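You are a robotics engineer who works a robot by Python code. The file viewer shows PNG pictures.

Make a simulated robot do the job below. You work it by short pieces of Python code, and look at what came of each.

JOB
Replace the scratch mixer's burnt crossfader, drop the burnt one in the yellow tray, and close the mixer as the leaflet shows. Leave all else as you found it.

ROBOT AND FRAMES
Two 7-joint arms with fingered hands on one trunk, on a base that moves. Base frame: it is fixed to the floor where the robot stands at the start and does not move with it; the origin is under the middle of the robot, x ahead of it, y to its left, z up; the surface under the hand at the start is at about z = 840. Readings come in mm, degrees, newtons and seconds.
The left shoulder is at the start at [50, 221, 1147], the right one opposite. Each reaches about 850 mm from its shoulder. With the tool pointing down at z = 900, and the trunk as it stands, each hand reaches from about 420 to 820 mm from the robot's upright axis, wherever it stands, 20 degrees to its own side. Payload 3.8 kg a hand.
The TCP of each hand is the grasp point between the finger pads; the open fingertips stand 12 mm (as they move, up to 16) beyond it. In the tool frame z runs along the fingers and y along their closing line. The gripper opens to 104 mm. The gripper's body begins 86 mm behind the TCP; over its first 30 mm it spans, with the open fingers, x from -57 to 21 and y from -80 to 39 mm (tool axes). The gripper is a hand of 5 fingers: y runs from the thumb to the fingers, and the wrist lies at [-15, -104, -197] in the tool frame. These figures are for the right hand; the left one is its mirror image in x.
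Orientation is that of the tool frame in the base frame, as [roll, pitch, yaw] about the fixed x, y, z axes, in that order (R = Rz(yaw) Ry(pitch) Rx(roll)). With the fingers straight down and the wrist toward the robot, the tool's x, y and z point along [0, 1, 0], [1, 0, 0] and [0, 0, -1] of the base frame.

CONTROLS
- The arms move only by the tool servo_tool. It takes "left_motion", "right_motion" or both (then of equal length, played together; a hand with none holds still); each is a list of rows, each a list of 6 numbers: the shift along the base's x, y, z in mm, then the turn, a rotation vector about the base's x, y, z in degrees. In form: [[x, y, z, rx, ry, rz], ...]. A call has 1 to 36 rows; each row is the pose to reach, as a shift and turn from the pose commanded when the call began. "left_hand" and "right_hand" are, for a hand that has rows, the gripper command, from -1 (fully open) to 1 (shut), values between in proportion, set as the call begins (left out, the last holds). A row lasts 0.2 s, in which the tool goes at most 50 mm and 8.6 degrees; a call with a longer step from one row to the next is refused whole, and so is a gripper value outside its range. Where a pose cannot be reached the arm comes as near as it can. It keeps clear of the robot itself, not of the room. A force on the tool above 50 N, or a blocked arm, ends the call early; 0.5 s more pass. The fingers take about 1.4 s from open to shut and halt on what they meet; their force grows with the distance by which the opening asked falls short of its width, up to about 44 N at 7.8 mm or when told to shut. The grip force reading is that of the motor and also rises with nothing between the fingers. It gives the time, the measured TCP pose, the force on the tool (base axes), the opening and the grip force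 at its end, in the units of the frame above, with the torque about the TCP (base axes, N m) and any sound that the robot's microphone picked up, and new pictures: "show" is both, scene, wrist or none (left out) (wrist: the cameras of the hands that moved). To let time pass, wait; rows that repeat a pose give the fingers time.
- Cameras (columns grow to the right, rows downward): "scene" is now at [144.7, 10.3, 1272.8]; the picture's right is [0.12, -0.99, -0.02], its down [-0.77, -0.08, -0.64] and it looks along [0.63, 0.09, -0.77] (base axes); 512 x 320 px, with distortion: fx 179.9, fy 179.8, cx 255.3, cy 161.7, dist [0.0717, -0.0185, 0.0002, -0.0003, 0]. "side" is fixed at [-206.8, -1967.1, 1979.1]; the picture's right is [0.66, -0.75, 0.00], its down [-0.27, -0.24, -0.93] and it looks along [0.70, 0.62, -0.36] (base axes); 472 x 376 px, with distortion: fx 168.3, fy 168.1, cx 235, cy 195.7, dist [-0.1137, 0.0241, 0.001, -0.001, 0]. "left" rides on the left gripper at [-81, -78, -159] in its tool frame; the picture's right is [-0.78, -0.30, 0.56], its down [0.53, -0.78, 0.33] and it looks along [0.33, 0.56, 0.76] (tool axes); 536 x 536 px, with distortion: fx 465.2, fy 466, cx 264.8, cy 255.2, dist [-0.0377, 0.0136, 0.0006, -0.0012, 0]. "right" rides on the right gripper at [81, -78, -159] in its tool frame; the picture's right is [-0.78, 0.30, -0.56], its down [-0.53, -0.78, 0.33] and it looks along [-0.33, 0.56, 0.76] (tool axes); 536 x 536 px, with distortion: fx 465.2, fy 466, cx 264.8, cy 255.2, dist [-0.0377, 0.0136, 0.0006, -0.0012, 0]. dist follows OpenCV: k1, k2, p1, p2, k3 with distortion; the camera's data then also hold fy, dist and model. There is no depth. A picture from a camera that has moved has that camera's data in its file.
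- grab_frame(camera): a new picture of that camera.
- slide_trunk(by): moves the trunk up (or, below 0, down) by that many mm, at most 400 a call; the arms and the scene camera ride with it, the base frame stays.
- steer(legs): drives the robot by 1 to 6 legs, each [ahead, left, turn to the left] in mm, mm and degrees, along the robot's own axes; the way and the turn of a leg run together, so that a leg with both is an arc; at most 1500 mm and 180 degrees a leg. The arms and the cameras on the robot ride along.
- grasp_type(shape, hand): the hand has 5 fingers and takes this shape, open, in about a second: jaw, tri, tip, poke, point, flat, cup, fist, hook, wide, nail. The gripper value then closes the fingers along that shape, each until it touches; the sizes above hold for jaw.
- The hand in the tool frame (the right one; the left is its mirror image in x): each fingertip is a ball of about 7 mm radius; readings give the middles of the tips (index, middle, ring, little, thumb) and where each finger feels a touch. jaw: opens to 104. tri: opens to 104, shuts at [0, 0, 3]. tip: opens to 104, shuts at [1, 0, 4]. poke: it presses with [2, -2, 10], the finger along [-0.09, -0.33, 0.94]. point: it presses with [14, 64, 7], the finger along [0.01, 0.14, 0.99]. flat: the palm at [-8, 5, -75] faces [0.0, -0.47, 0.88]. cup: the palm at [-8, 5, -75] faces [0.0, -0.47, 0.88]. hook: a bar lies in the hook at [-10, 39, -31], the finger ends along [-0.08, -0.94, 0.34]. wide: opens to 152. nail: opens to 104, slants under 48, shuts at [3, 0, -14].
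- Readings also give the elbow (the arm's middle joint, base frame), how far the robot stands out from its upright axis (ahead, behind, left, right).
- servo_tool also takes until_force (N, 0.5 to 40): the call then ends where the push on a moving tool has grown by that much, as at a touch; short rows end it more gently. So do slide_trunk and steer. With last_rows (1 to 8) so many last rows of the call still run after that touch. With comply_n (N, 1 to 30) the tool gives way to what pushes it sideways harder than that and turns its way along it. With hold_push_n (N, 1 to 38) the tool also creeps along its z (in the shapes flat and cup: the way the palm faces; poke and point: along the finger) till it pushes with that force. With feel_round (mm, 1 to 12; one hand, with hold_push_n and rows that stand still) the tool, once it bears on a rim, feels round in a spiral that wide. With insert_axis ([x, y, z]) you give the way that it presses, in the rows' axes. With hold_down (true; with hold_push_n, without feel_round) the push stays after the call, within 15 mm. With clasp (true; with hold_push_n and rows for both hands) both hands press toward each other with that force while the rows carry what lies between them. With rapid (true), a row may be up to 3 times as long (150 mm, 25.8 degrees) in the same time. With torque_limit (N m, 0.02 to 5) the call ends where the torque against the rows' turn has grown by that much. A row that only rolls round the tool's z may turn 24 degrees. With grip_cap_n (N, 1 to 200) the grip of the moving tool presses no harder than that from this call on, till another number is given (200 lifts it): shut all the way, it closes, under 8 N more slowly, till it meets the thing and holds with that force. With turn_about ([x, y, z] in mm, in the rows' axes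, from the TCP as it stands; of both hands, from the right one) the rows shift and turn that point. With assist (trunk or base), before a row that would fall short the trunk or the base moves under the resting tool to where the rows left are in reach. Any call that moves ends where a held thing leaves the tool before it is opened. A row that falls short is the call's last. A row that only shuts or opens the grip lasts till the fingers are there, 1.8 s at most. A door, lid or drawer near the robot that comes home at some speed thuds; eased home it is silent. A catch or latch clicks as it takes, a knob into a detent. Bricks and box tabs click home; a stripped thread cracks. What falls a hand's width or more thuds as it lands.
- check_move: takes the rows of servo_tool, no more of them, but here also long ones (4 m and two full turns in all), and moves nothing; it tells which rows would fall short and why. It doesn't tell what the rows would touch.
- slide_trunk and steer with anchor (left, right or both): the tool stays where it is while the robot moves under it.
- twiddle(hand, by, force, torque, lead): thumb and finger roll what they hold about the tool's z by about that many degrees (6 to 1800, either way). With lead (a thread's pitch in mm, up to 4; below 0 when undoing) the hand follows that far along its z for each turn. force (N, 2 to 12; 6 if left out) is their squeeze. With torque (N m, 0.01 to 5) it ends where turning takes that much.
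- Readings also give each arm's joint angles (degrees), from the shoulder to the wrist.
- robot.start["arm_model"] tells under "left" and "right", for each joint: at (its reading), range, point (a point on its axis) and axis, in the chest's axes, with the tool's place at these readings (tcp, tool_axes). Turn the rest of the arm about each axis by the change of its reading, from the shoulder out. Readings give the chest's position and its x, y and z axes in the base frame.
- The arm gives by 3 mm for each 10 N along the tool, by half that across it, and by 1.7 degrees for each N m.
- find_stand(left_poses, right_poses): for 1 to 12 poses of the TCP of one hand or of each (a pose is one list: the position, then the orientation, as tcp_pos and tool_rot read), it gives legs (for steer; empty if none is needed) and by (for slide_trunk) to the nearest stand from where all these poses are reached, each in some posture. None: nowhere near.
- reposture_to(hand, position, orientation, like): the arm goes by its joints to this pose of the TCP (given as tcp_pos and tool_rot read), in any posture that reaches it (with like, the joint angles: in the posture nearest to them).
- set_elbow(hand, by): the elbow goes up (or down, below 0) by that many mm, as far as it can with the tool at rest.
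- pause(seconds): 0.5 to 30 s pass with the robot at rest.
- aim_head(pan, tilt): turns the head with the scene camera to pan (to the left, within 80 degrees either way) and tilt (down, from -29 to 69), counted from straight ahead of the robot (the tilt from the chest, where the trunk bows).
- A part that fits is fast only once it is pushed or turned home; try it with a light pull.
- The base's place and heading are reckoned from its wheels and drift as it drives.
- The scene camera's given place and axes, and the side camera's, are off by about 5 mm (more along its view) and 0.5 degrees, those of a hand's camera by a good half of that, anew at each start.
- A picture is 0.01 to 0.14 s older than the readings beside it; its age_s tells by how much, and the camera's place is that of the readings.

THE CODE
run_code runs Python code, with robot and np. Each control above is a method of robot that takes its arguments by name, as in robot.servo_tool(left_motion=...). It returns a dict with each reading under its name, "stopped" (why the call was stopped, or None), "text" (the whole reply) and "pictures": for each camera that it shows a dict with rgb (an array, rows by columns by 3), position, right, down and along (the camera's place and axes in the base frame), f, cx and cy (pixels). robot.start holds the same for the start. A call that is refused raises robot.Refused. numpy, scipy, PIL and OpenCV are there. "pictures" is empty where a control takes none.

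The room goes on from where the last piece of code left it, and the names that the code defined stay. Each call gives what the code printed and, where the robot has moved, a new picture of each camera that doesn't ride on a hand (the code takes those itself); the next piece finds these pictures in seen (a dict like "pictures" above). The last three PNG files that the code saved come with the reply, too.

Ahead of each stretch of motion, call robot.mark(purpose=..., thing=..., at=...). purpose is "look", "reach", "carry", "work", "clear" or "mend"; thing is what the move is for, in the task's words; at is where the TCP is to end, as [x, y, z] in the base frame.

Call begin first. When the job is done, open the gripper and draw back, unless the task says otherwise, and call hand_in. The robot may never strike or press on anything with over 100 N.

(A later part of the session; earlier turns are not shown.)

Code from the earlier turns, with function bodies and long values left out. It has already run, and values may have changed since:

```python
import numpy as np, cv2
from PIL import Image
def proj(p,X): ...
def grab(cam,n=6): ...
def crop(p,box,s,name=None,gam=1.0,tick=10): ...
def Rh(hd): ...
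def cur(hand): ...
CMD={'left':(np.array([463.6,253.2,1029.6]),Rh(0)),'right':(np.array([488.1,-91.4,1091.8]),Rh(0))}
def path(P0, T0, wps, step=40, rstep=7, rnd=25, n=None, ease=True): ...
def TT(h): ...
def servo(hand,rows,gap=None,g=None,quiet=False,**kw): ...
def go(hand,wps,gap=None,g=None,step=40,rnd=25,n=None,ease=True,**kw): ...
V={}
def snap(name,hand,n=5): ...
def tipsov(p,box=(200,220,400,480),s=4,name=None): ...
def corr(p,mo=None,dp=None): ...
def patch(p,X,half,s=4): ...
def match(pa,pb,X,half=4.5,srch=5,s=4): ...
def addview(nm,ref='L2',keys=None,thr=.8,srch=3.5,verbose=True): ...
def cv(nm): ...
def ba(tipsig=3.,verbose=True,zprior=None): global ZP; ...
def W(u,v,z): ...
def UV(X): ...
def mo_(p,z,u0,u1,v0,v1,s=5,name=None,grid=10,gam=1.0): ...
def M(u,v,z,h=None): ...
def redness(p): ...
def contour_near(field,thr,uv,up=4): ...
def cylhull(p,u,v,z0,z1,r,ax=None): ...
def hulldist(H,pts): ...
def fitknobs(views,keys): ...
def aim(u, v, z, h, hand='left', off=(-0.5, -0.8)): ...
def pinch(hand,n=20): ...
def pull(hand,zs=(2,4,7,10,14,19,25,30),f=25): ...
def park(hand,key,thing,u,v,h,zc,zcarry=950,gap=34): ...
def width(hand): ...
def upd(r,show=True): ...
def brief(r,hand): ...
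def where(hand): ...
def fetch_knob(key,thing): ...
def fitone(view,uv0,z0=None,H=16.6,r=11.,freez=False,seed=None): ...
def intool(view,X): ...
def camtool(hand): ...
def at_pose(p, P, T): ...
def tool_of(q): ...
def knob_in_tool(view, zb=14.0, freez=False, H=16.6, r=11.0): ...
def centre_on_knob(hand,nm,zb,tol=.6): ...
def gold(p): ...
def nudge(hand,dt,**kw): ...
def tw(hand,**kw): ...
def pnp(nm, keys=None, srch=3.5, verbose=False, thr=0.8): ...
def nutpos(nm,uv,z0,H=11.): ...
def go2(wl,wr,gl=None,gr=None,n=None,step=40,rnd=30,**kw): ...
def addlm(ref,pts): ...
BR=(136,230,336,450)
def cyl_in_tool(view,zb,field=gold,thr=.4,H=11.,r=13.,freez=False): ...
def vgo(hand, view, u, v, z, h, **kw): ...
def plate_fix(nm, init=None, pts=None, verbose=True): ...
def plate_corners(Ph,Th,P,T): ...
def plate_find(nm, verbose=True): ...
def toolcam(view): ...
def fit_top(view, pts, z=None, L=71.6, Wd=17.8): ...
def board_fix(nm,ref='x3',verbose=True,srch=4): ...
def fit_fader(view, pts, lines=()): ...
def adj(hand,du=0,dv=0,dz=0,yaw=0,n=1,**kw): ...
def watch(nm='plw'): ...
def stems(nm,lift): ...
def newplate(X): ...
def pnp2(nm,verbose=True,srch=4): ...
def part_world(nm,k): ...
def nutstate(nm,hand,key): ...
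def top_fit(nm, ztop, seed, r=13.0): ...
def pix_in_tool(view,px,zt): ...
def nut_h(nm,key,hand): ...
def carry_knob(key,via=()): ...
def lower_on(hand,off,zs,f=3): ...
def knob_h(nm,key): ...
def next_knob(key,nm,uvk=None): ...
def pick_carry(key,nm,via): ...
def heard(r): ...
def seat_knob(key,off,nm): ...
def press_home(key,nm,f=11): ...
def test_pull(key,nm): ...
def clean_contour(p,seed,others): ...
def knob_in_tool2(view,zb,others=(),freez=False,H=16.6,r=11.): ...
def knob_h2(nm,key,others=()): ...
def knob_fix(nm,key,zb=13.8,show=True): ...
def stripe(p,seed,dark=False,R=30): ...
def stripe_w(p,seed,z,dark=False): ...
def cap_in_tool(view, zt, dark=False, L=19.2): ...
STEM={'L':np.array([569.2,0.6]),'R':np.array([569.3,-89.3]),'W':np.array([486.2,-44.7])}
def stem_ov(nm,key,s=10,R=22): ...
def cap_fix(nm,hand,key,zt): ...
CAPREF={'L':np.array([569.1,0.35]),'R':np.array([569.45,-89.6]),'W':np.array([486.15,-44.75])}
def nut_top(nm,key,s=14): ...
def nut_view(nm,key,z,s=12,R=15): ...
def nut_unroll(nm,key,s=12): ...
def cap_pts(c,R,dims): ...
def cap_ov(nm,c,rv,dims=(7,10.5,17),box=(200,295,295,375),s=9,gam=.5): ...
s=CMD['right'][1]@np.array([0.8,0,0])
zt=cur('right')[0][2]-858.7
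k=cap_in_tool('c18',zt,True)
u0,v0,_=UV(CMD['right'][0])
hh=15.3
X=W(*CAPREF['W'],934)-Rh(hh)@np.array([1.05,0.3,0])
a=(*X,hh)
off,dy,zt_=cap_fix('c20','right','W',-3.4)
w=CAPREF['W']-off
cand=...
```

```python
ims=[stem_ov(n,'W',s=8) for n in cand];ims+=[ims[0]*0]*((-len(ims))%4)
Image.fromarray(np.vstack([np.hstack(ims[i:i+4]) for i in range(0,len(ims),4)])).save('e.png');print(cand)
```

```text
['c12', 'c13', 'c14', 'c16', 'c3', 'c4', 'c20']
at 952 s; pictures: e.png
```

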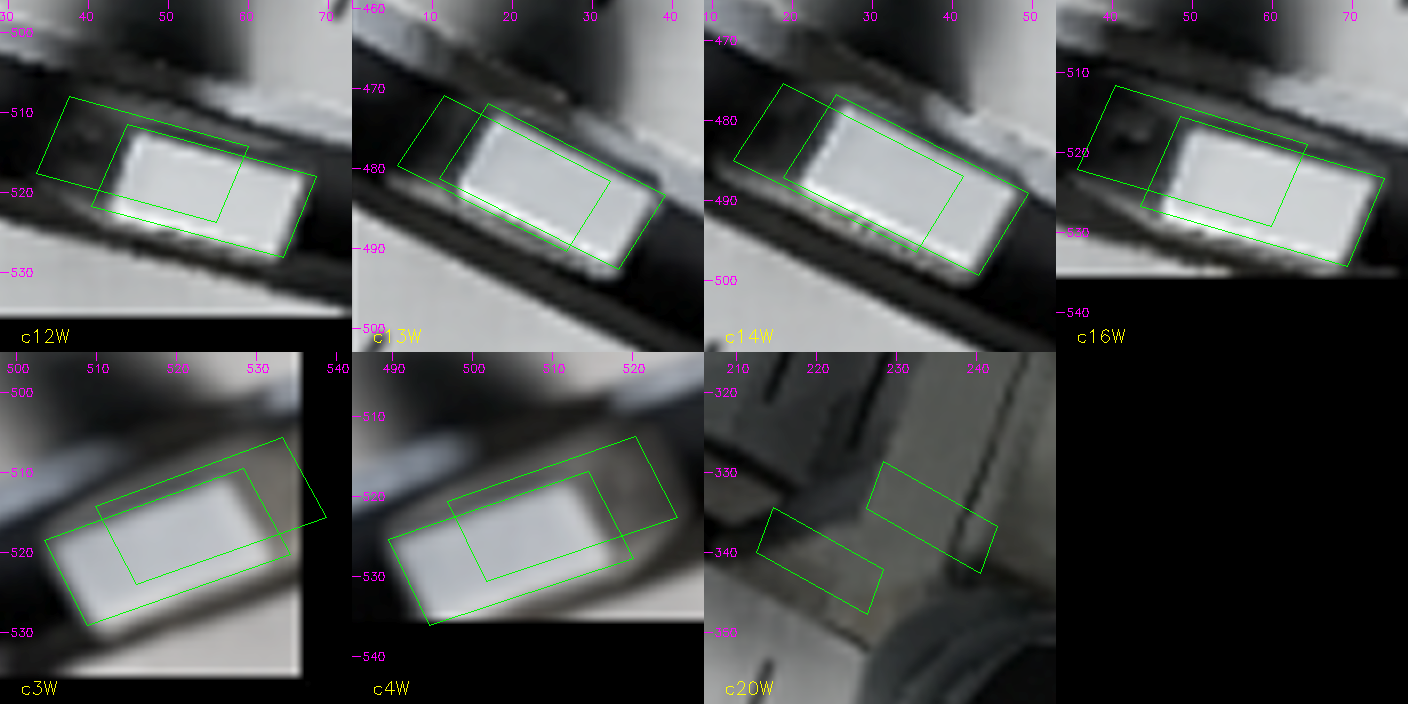

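```python
robot.mark(purpose='carry',thing='white crossfader cap',at=list(W(485,-45.2,917)))
d=W(-0.7,1.15,0)
r=servo('right',[[d[0],d[1],-z,0,0,1.2] for z in (0.8,2,3,4,5,6,7.5,9.5,11.5,13.5,15,16,17,18)],until_force=3.5);print(heard(r))
off,dy,zt_=cap_fix('c21','right','W',-3.4)
Image.fromarray(np.hstack([cap_ov('pre_capW',(486.15,-44.75,920.2),(0,0,90.4),gam=.8),cap_ov('c21',(486.15,-44.75,920.2),(0,0,90.4),gam=.8)])).save('d.png')
```

```text
r t 955.0 uvz [484.6 -44.2 916.5] rot [-179.9, 0.0, 106.2] F [-0.8, -0.5, 3.1] M [0.02, -0.01, 0.03] gap 21.4 gf 13.9 touch [[-0.2, 13.2, 2.8], [0.0, -9.2, 1.4]]
[]
c21 20 marks med 0.13 tcp [485.87 -45.29 916.67] [-179.94    0.    106.35]
  cap in tool [ 0.15  0.84 -3.4 ] 17.1 top [486.72 -45.15 920.07] yaw 0.3 off [-0.57  0.4 ]
at 955 s; pictures: scene, side, a.png, d.png
```

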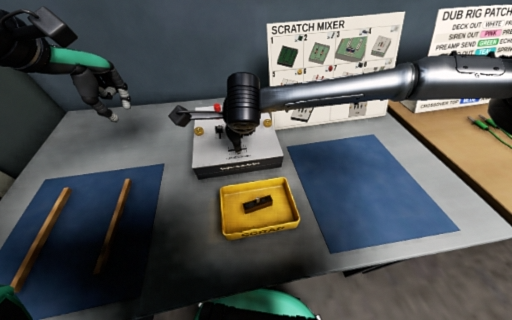

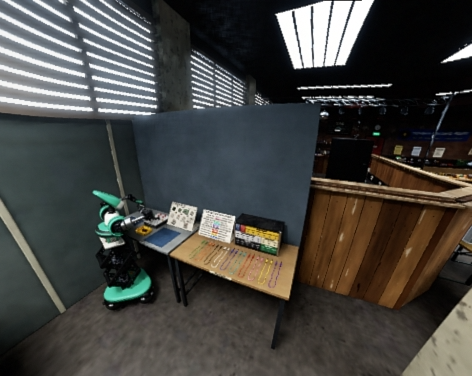

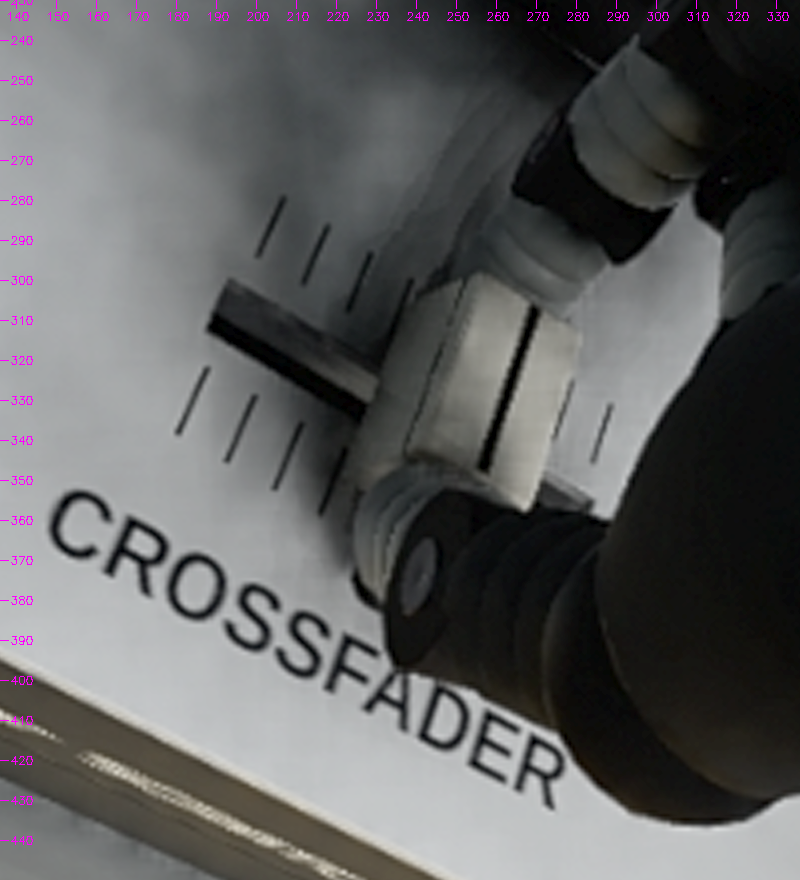

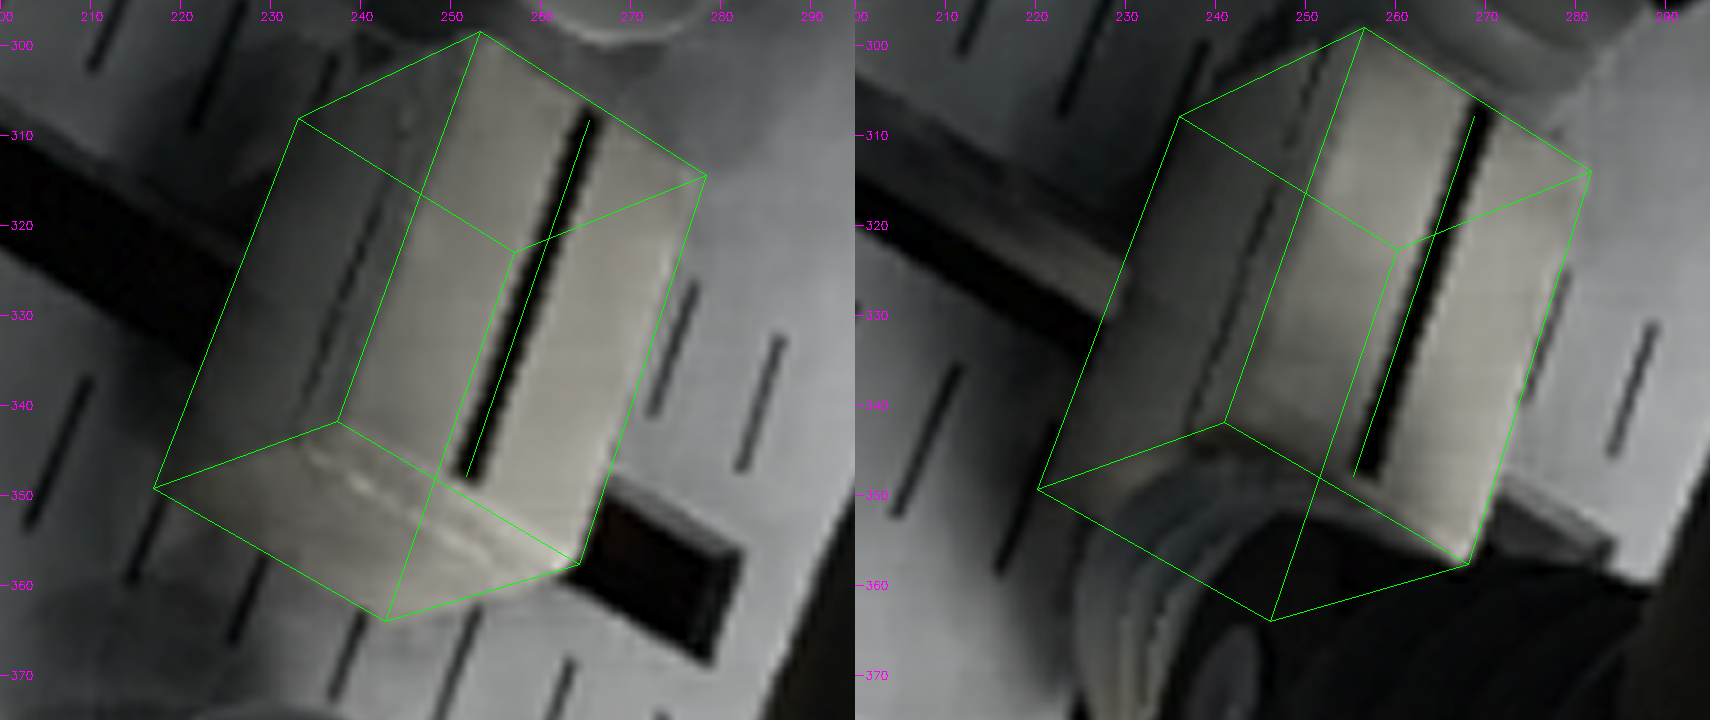

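```python
robot.mark(purpose='work',thing='white crossfader cap',at=list(cur('right')[0]+[0,0,-1]))
r=servo('right',[[0,0,-z,0,0,0] for z in (1,2,3,4)],until_force=6);print(heard(r))
robot.mark(purpose='clear',thing='white crossfader cap',at=list(cur('right')[0]+[0,0,3]))
r=servo('right',[[0,0,z,0,0,0] for z in (3,5.5,6.5,6.5)],gap=38)
snap('c22','right',4);pnp2('c22');print(stripe_w(cv('c22'),proj(cv('c22'),W(*STEM['W'],920.2))[0],920.2,1),'was',stripe_w(cv('pre_capW'),(258,328),920.2,1))
Image.fromarray(np.hstack([cap_ov('pre_capW',(486.15,-44.75,920.2),(0,0,90.4),gam=.8),cap_ov('c22',(486.15,-44.75,920.2),(0,0,90.4),gam=.8)])).save('d.png')
Image.fromarray(V['c22']['rgb']).save('e.png')
```

```text
r t 956.7 uvz [484.9 -43.9 916.4] rot [179.7, -0.1, 106.2] F [0.0, -0.5, 3.1] M [-0.03, 0.02, 0.02] gap 21.8 gf 13.6 touch [[-0.6, 12.7, 2.6], [-0.6, -9.6, 2.3]]
   > stopped in row 4 (right hand): the force on the tool changed by as much as was asked; the commanded pose now lies on the row's line, as far along as the tool got
[]
r t 957.9 uvz [485.9 -44.1 921.4] rot [-179.9, 0.1, 106.2] F [-0.5, -0.3, -0.4] M [0.0, 0.02, -0.04] gap 38.8 gf 0.1 touch []
c22 22 marks med 0.11 tcp [485.71 -44.85 921.92] [-179.86    0.24  106.31]
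(array([486.6 , -44.99]), np.float64(2.9), np.float64(19.45), array([256.9, 330. ])) was (array([486.15, -44.75]), np.float64(0.4), np.float64(19.42), array([258.6, 328.1]))
at 958 s; pictures: scene, side, d.png, e.png
```

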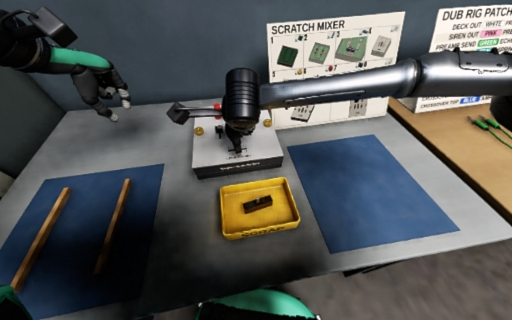

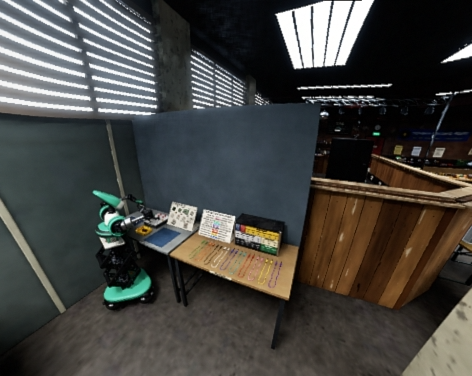

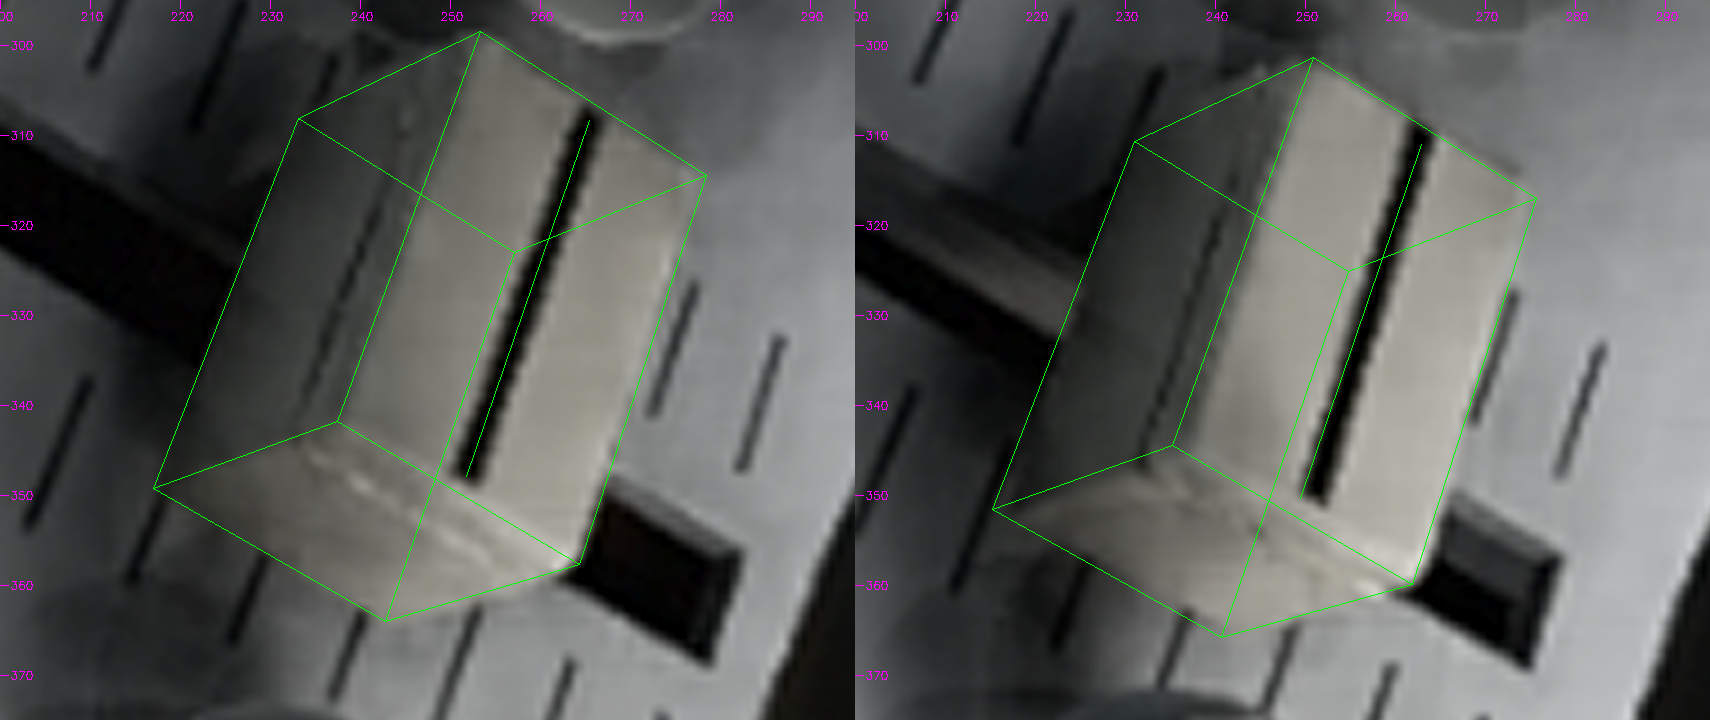

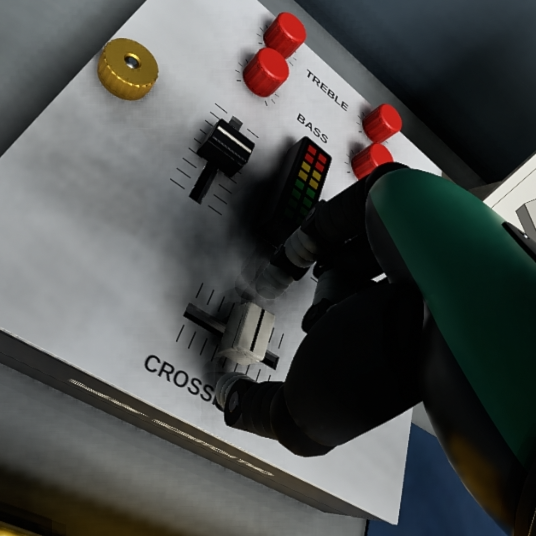

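```python
robot.mark(purpose='clear',thing='scratch mixer',at=[470,-130,1050])
P0=CMD['right'][0]
r=servo('right',[[0,0,z,0,0,0] for z in (8,24,45)],quiet=True)
r=go2([(440,335,1045,0)],[(P0[0]-3,P0[1]-15,1005,15),(470,-130,1050,0)],gl=104,gr=104,step=35,rnd=30)
ps=grab('scene',6);snap('zR','right',4);snap('zL','left',4)
p0=robot.start['pictures']['scene']
Image.fromarray(np.vstack([cv2.resize(np.ascontiguousarray(q['rgb']),None,fx=2.5,fy=2.5,interpolation=cv2.INTER_CUBIC) for q in(p0,ps)])).save('d.png')
Image.fromarray(np.hstack([V['zL']['rgb'],V['zR']['rgb']])).save('e.png')
Image.fromarray(np.hstack([crop(V[n],(90,30,170,110),8,gam=.8) for n in('pre_capW','c22')])).save('f.png')
```

```text
l t 961.4 uvz [ 516.   195.8 1044.8] rot [179.9, -0.2, 90.0] F [-1.1, -0.1, -0.7] M [-0.01, -0.01, 0.03] gap 98.7 gf 0.1 touch []
r t 961.4 uvz [ 413.7 -260.5 1049.1] rot [-179.3, 0.0, 90.0] F [-0.2, -0.1, 0.3] M [0.01, 0.01, 0.03] gap 97.2 gf 0.1 touch []
at 962 s; pictures: scene, side, d.png, e.png, f.png
```

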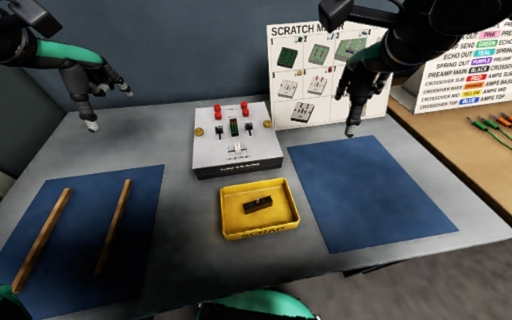

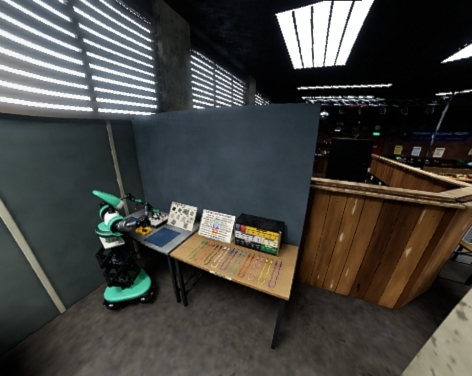

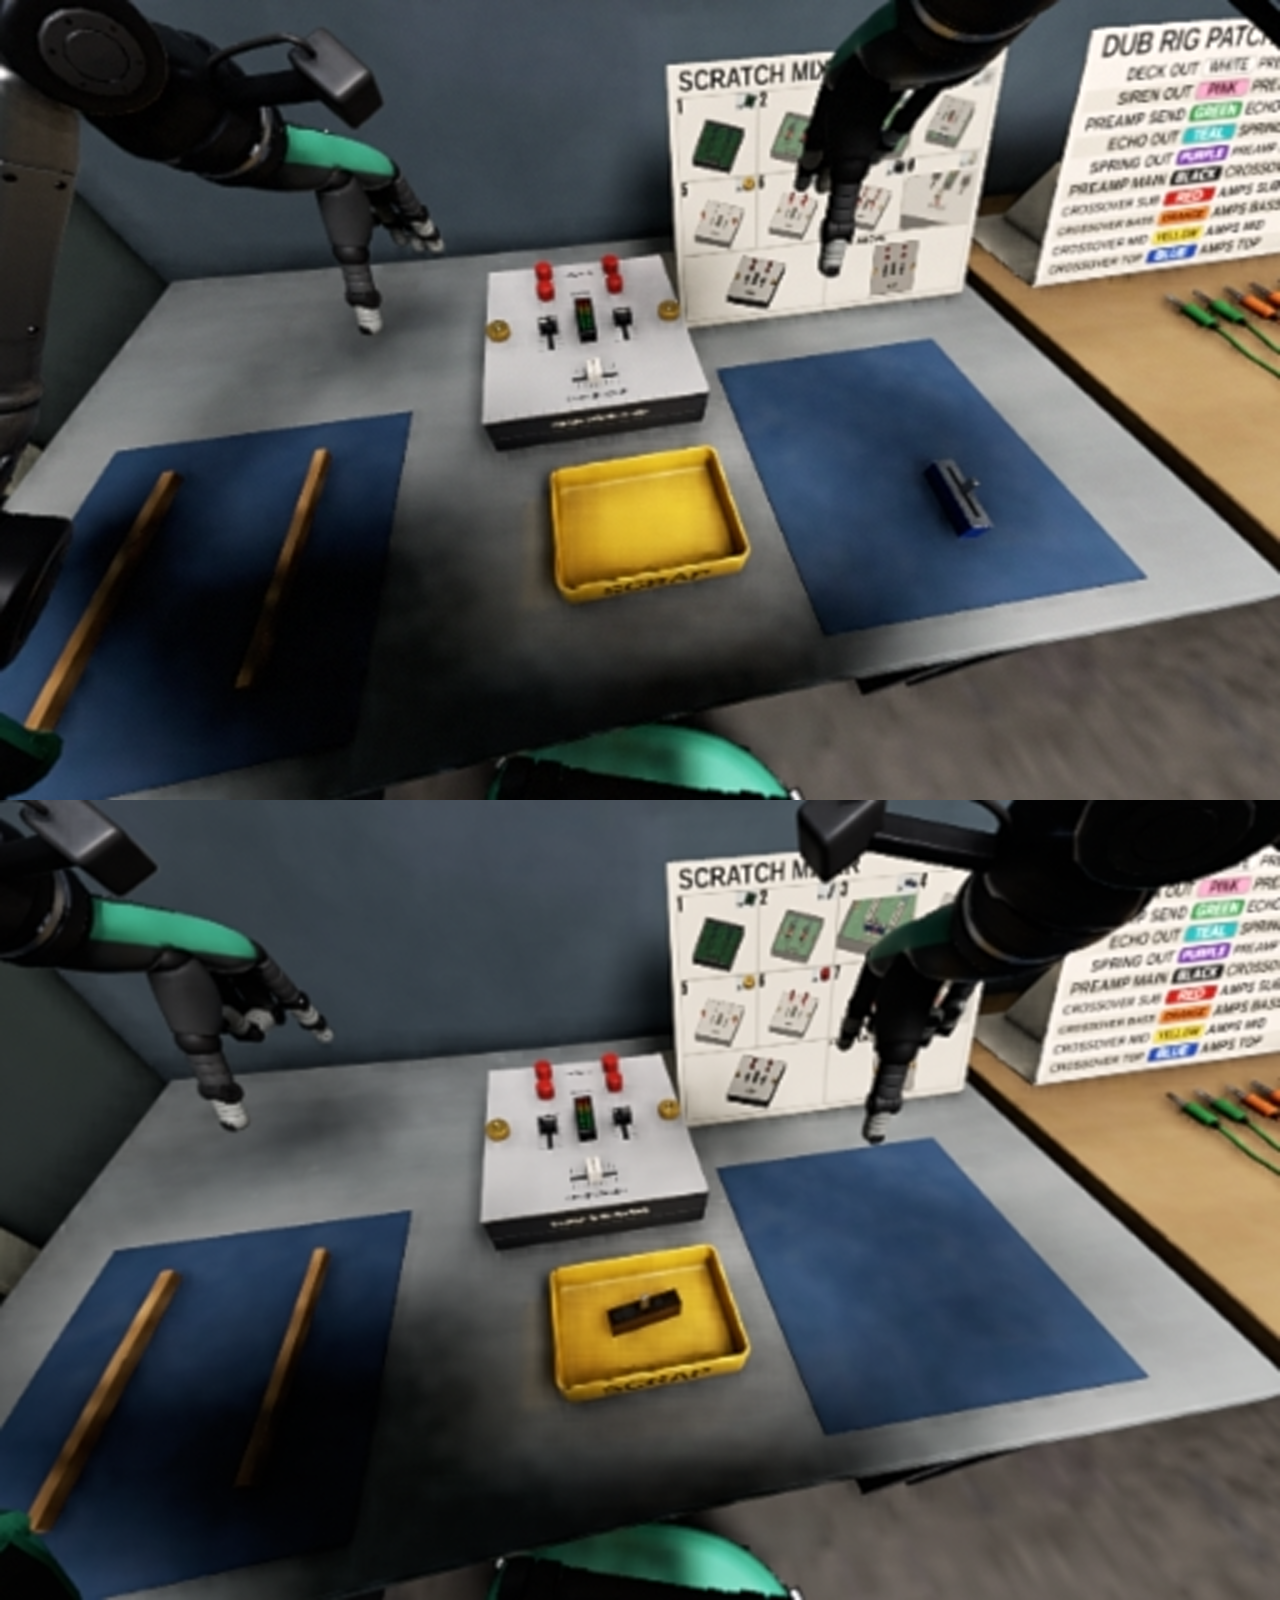

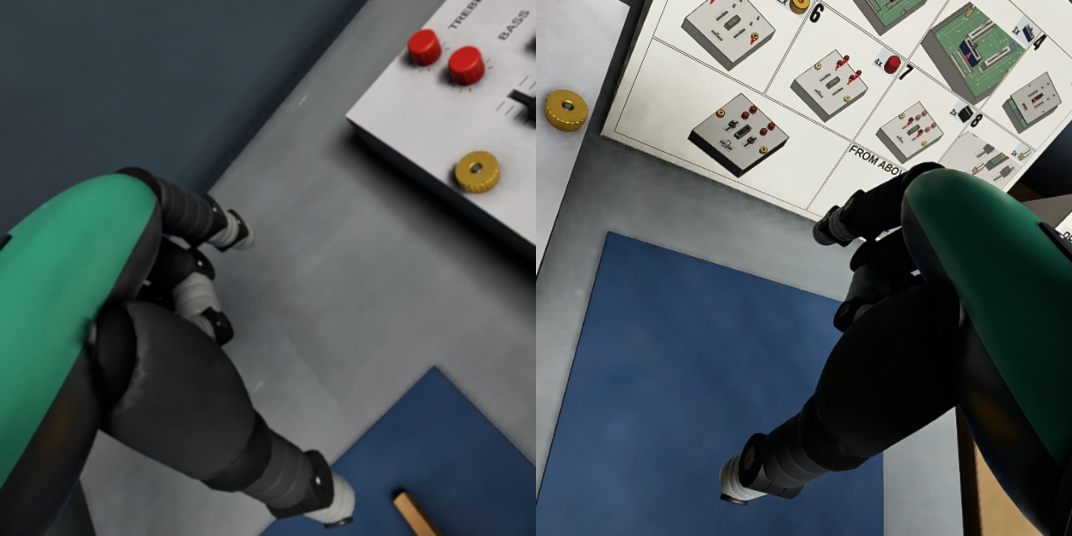

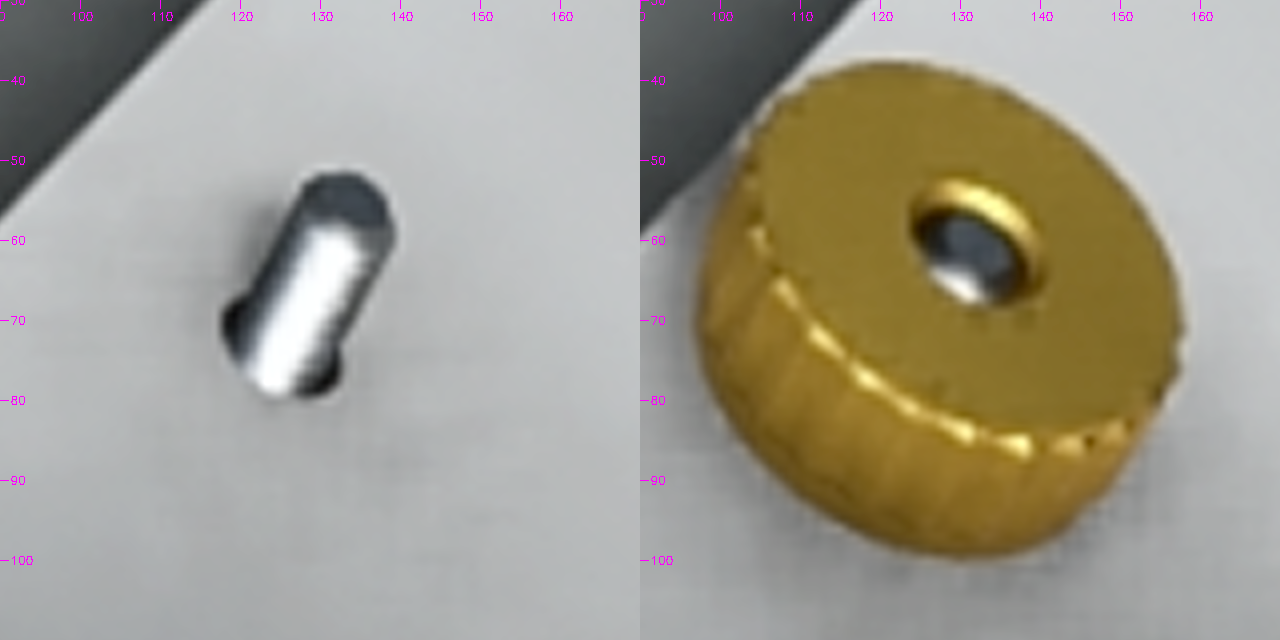

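Request:
hand_in()

```text
Handed in.
```

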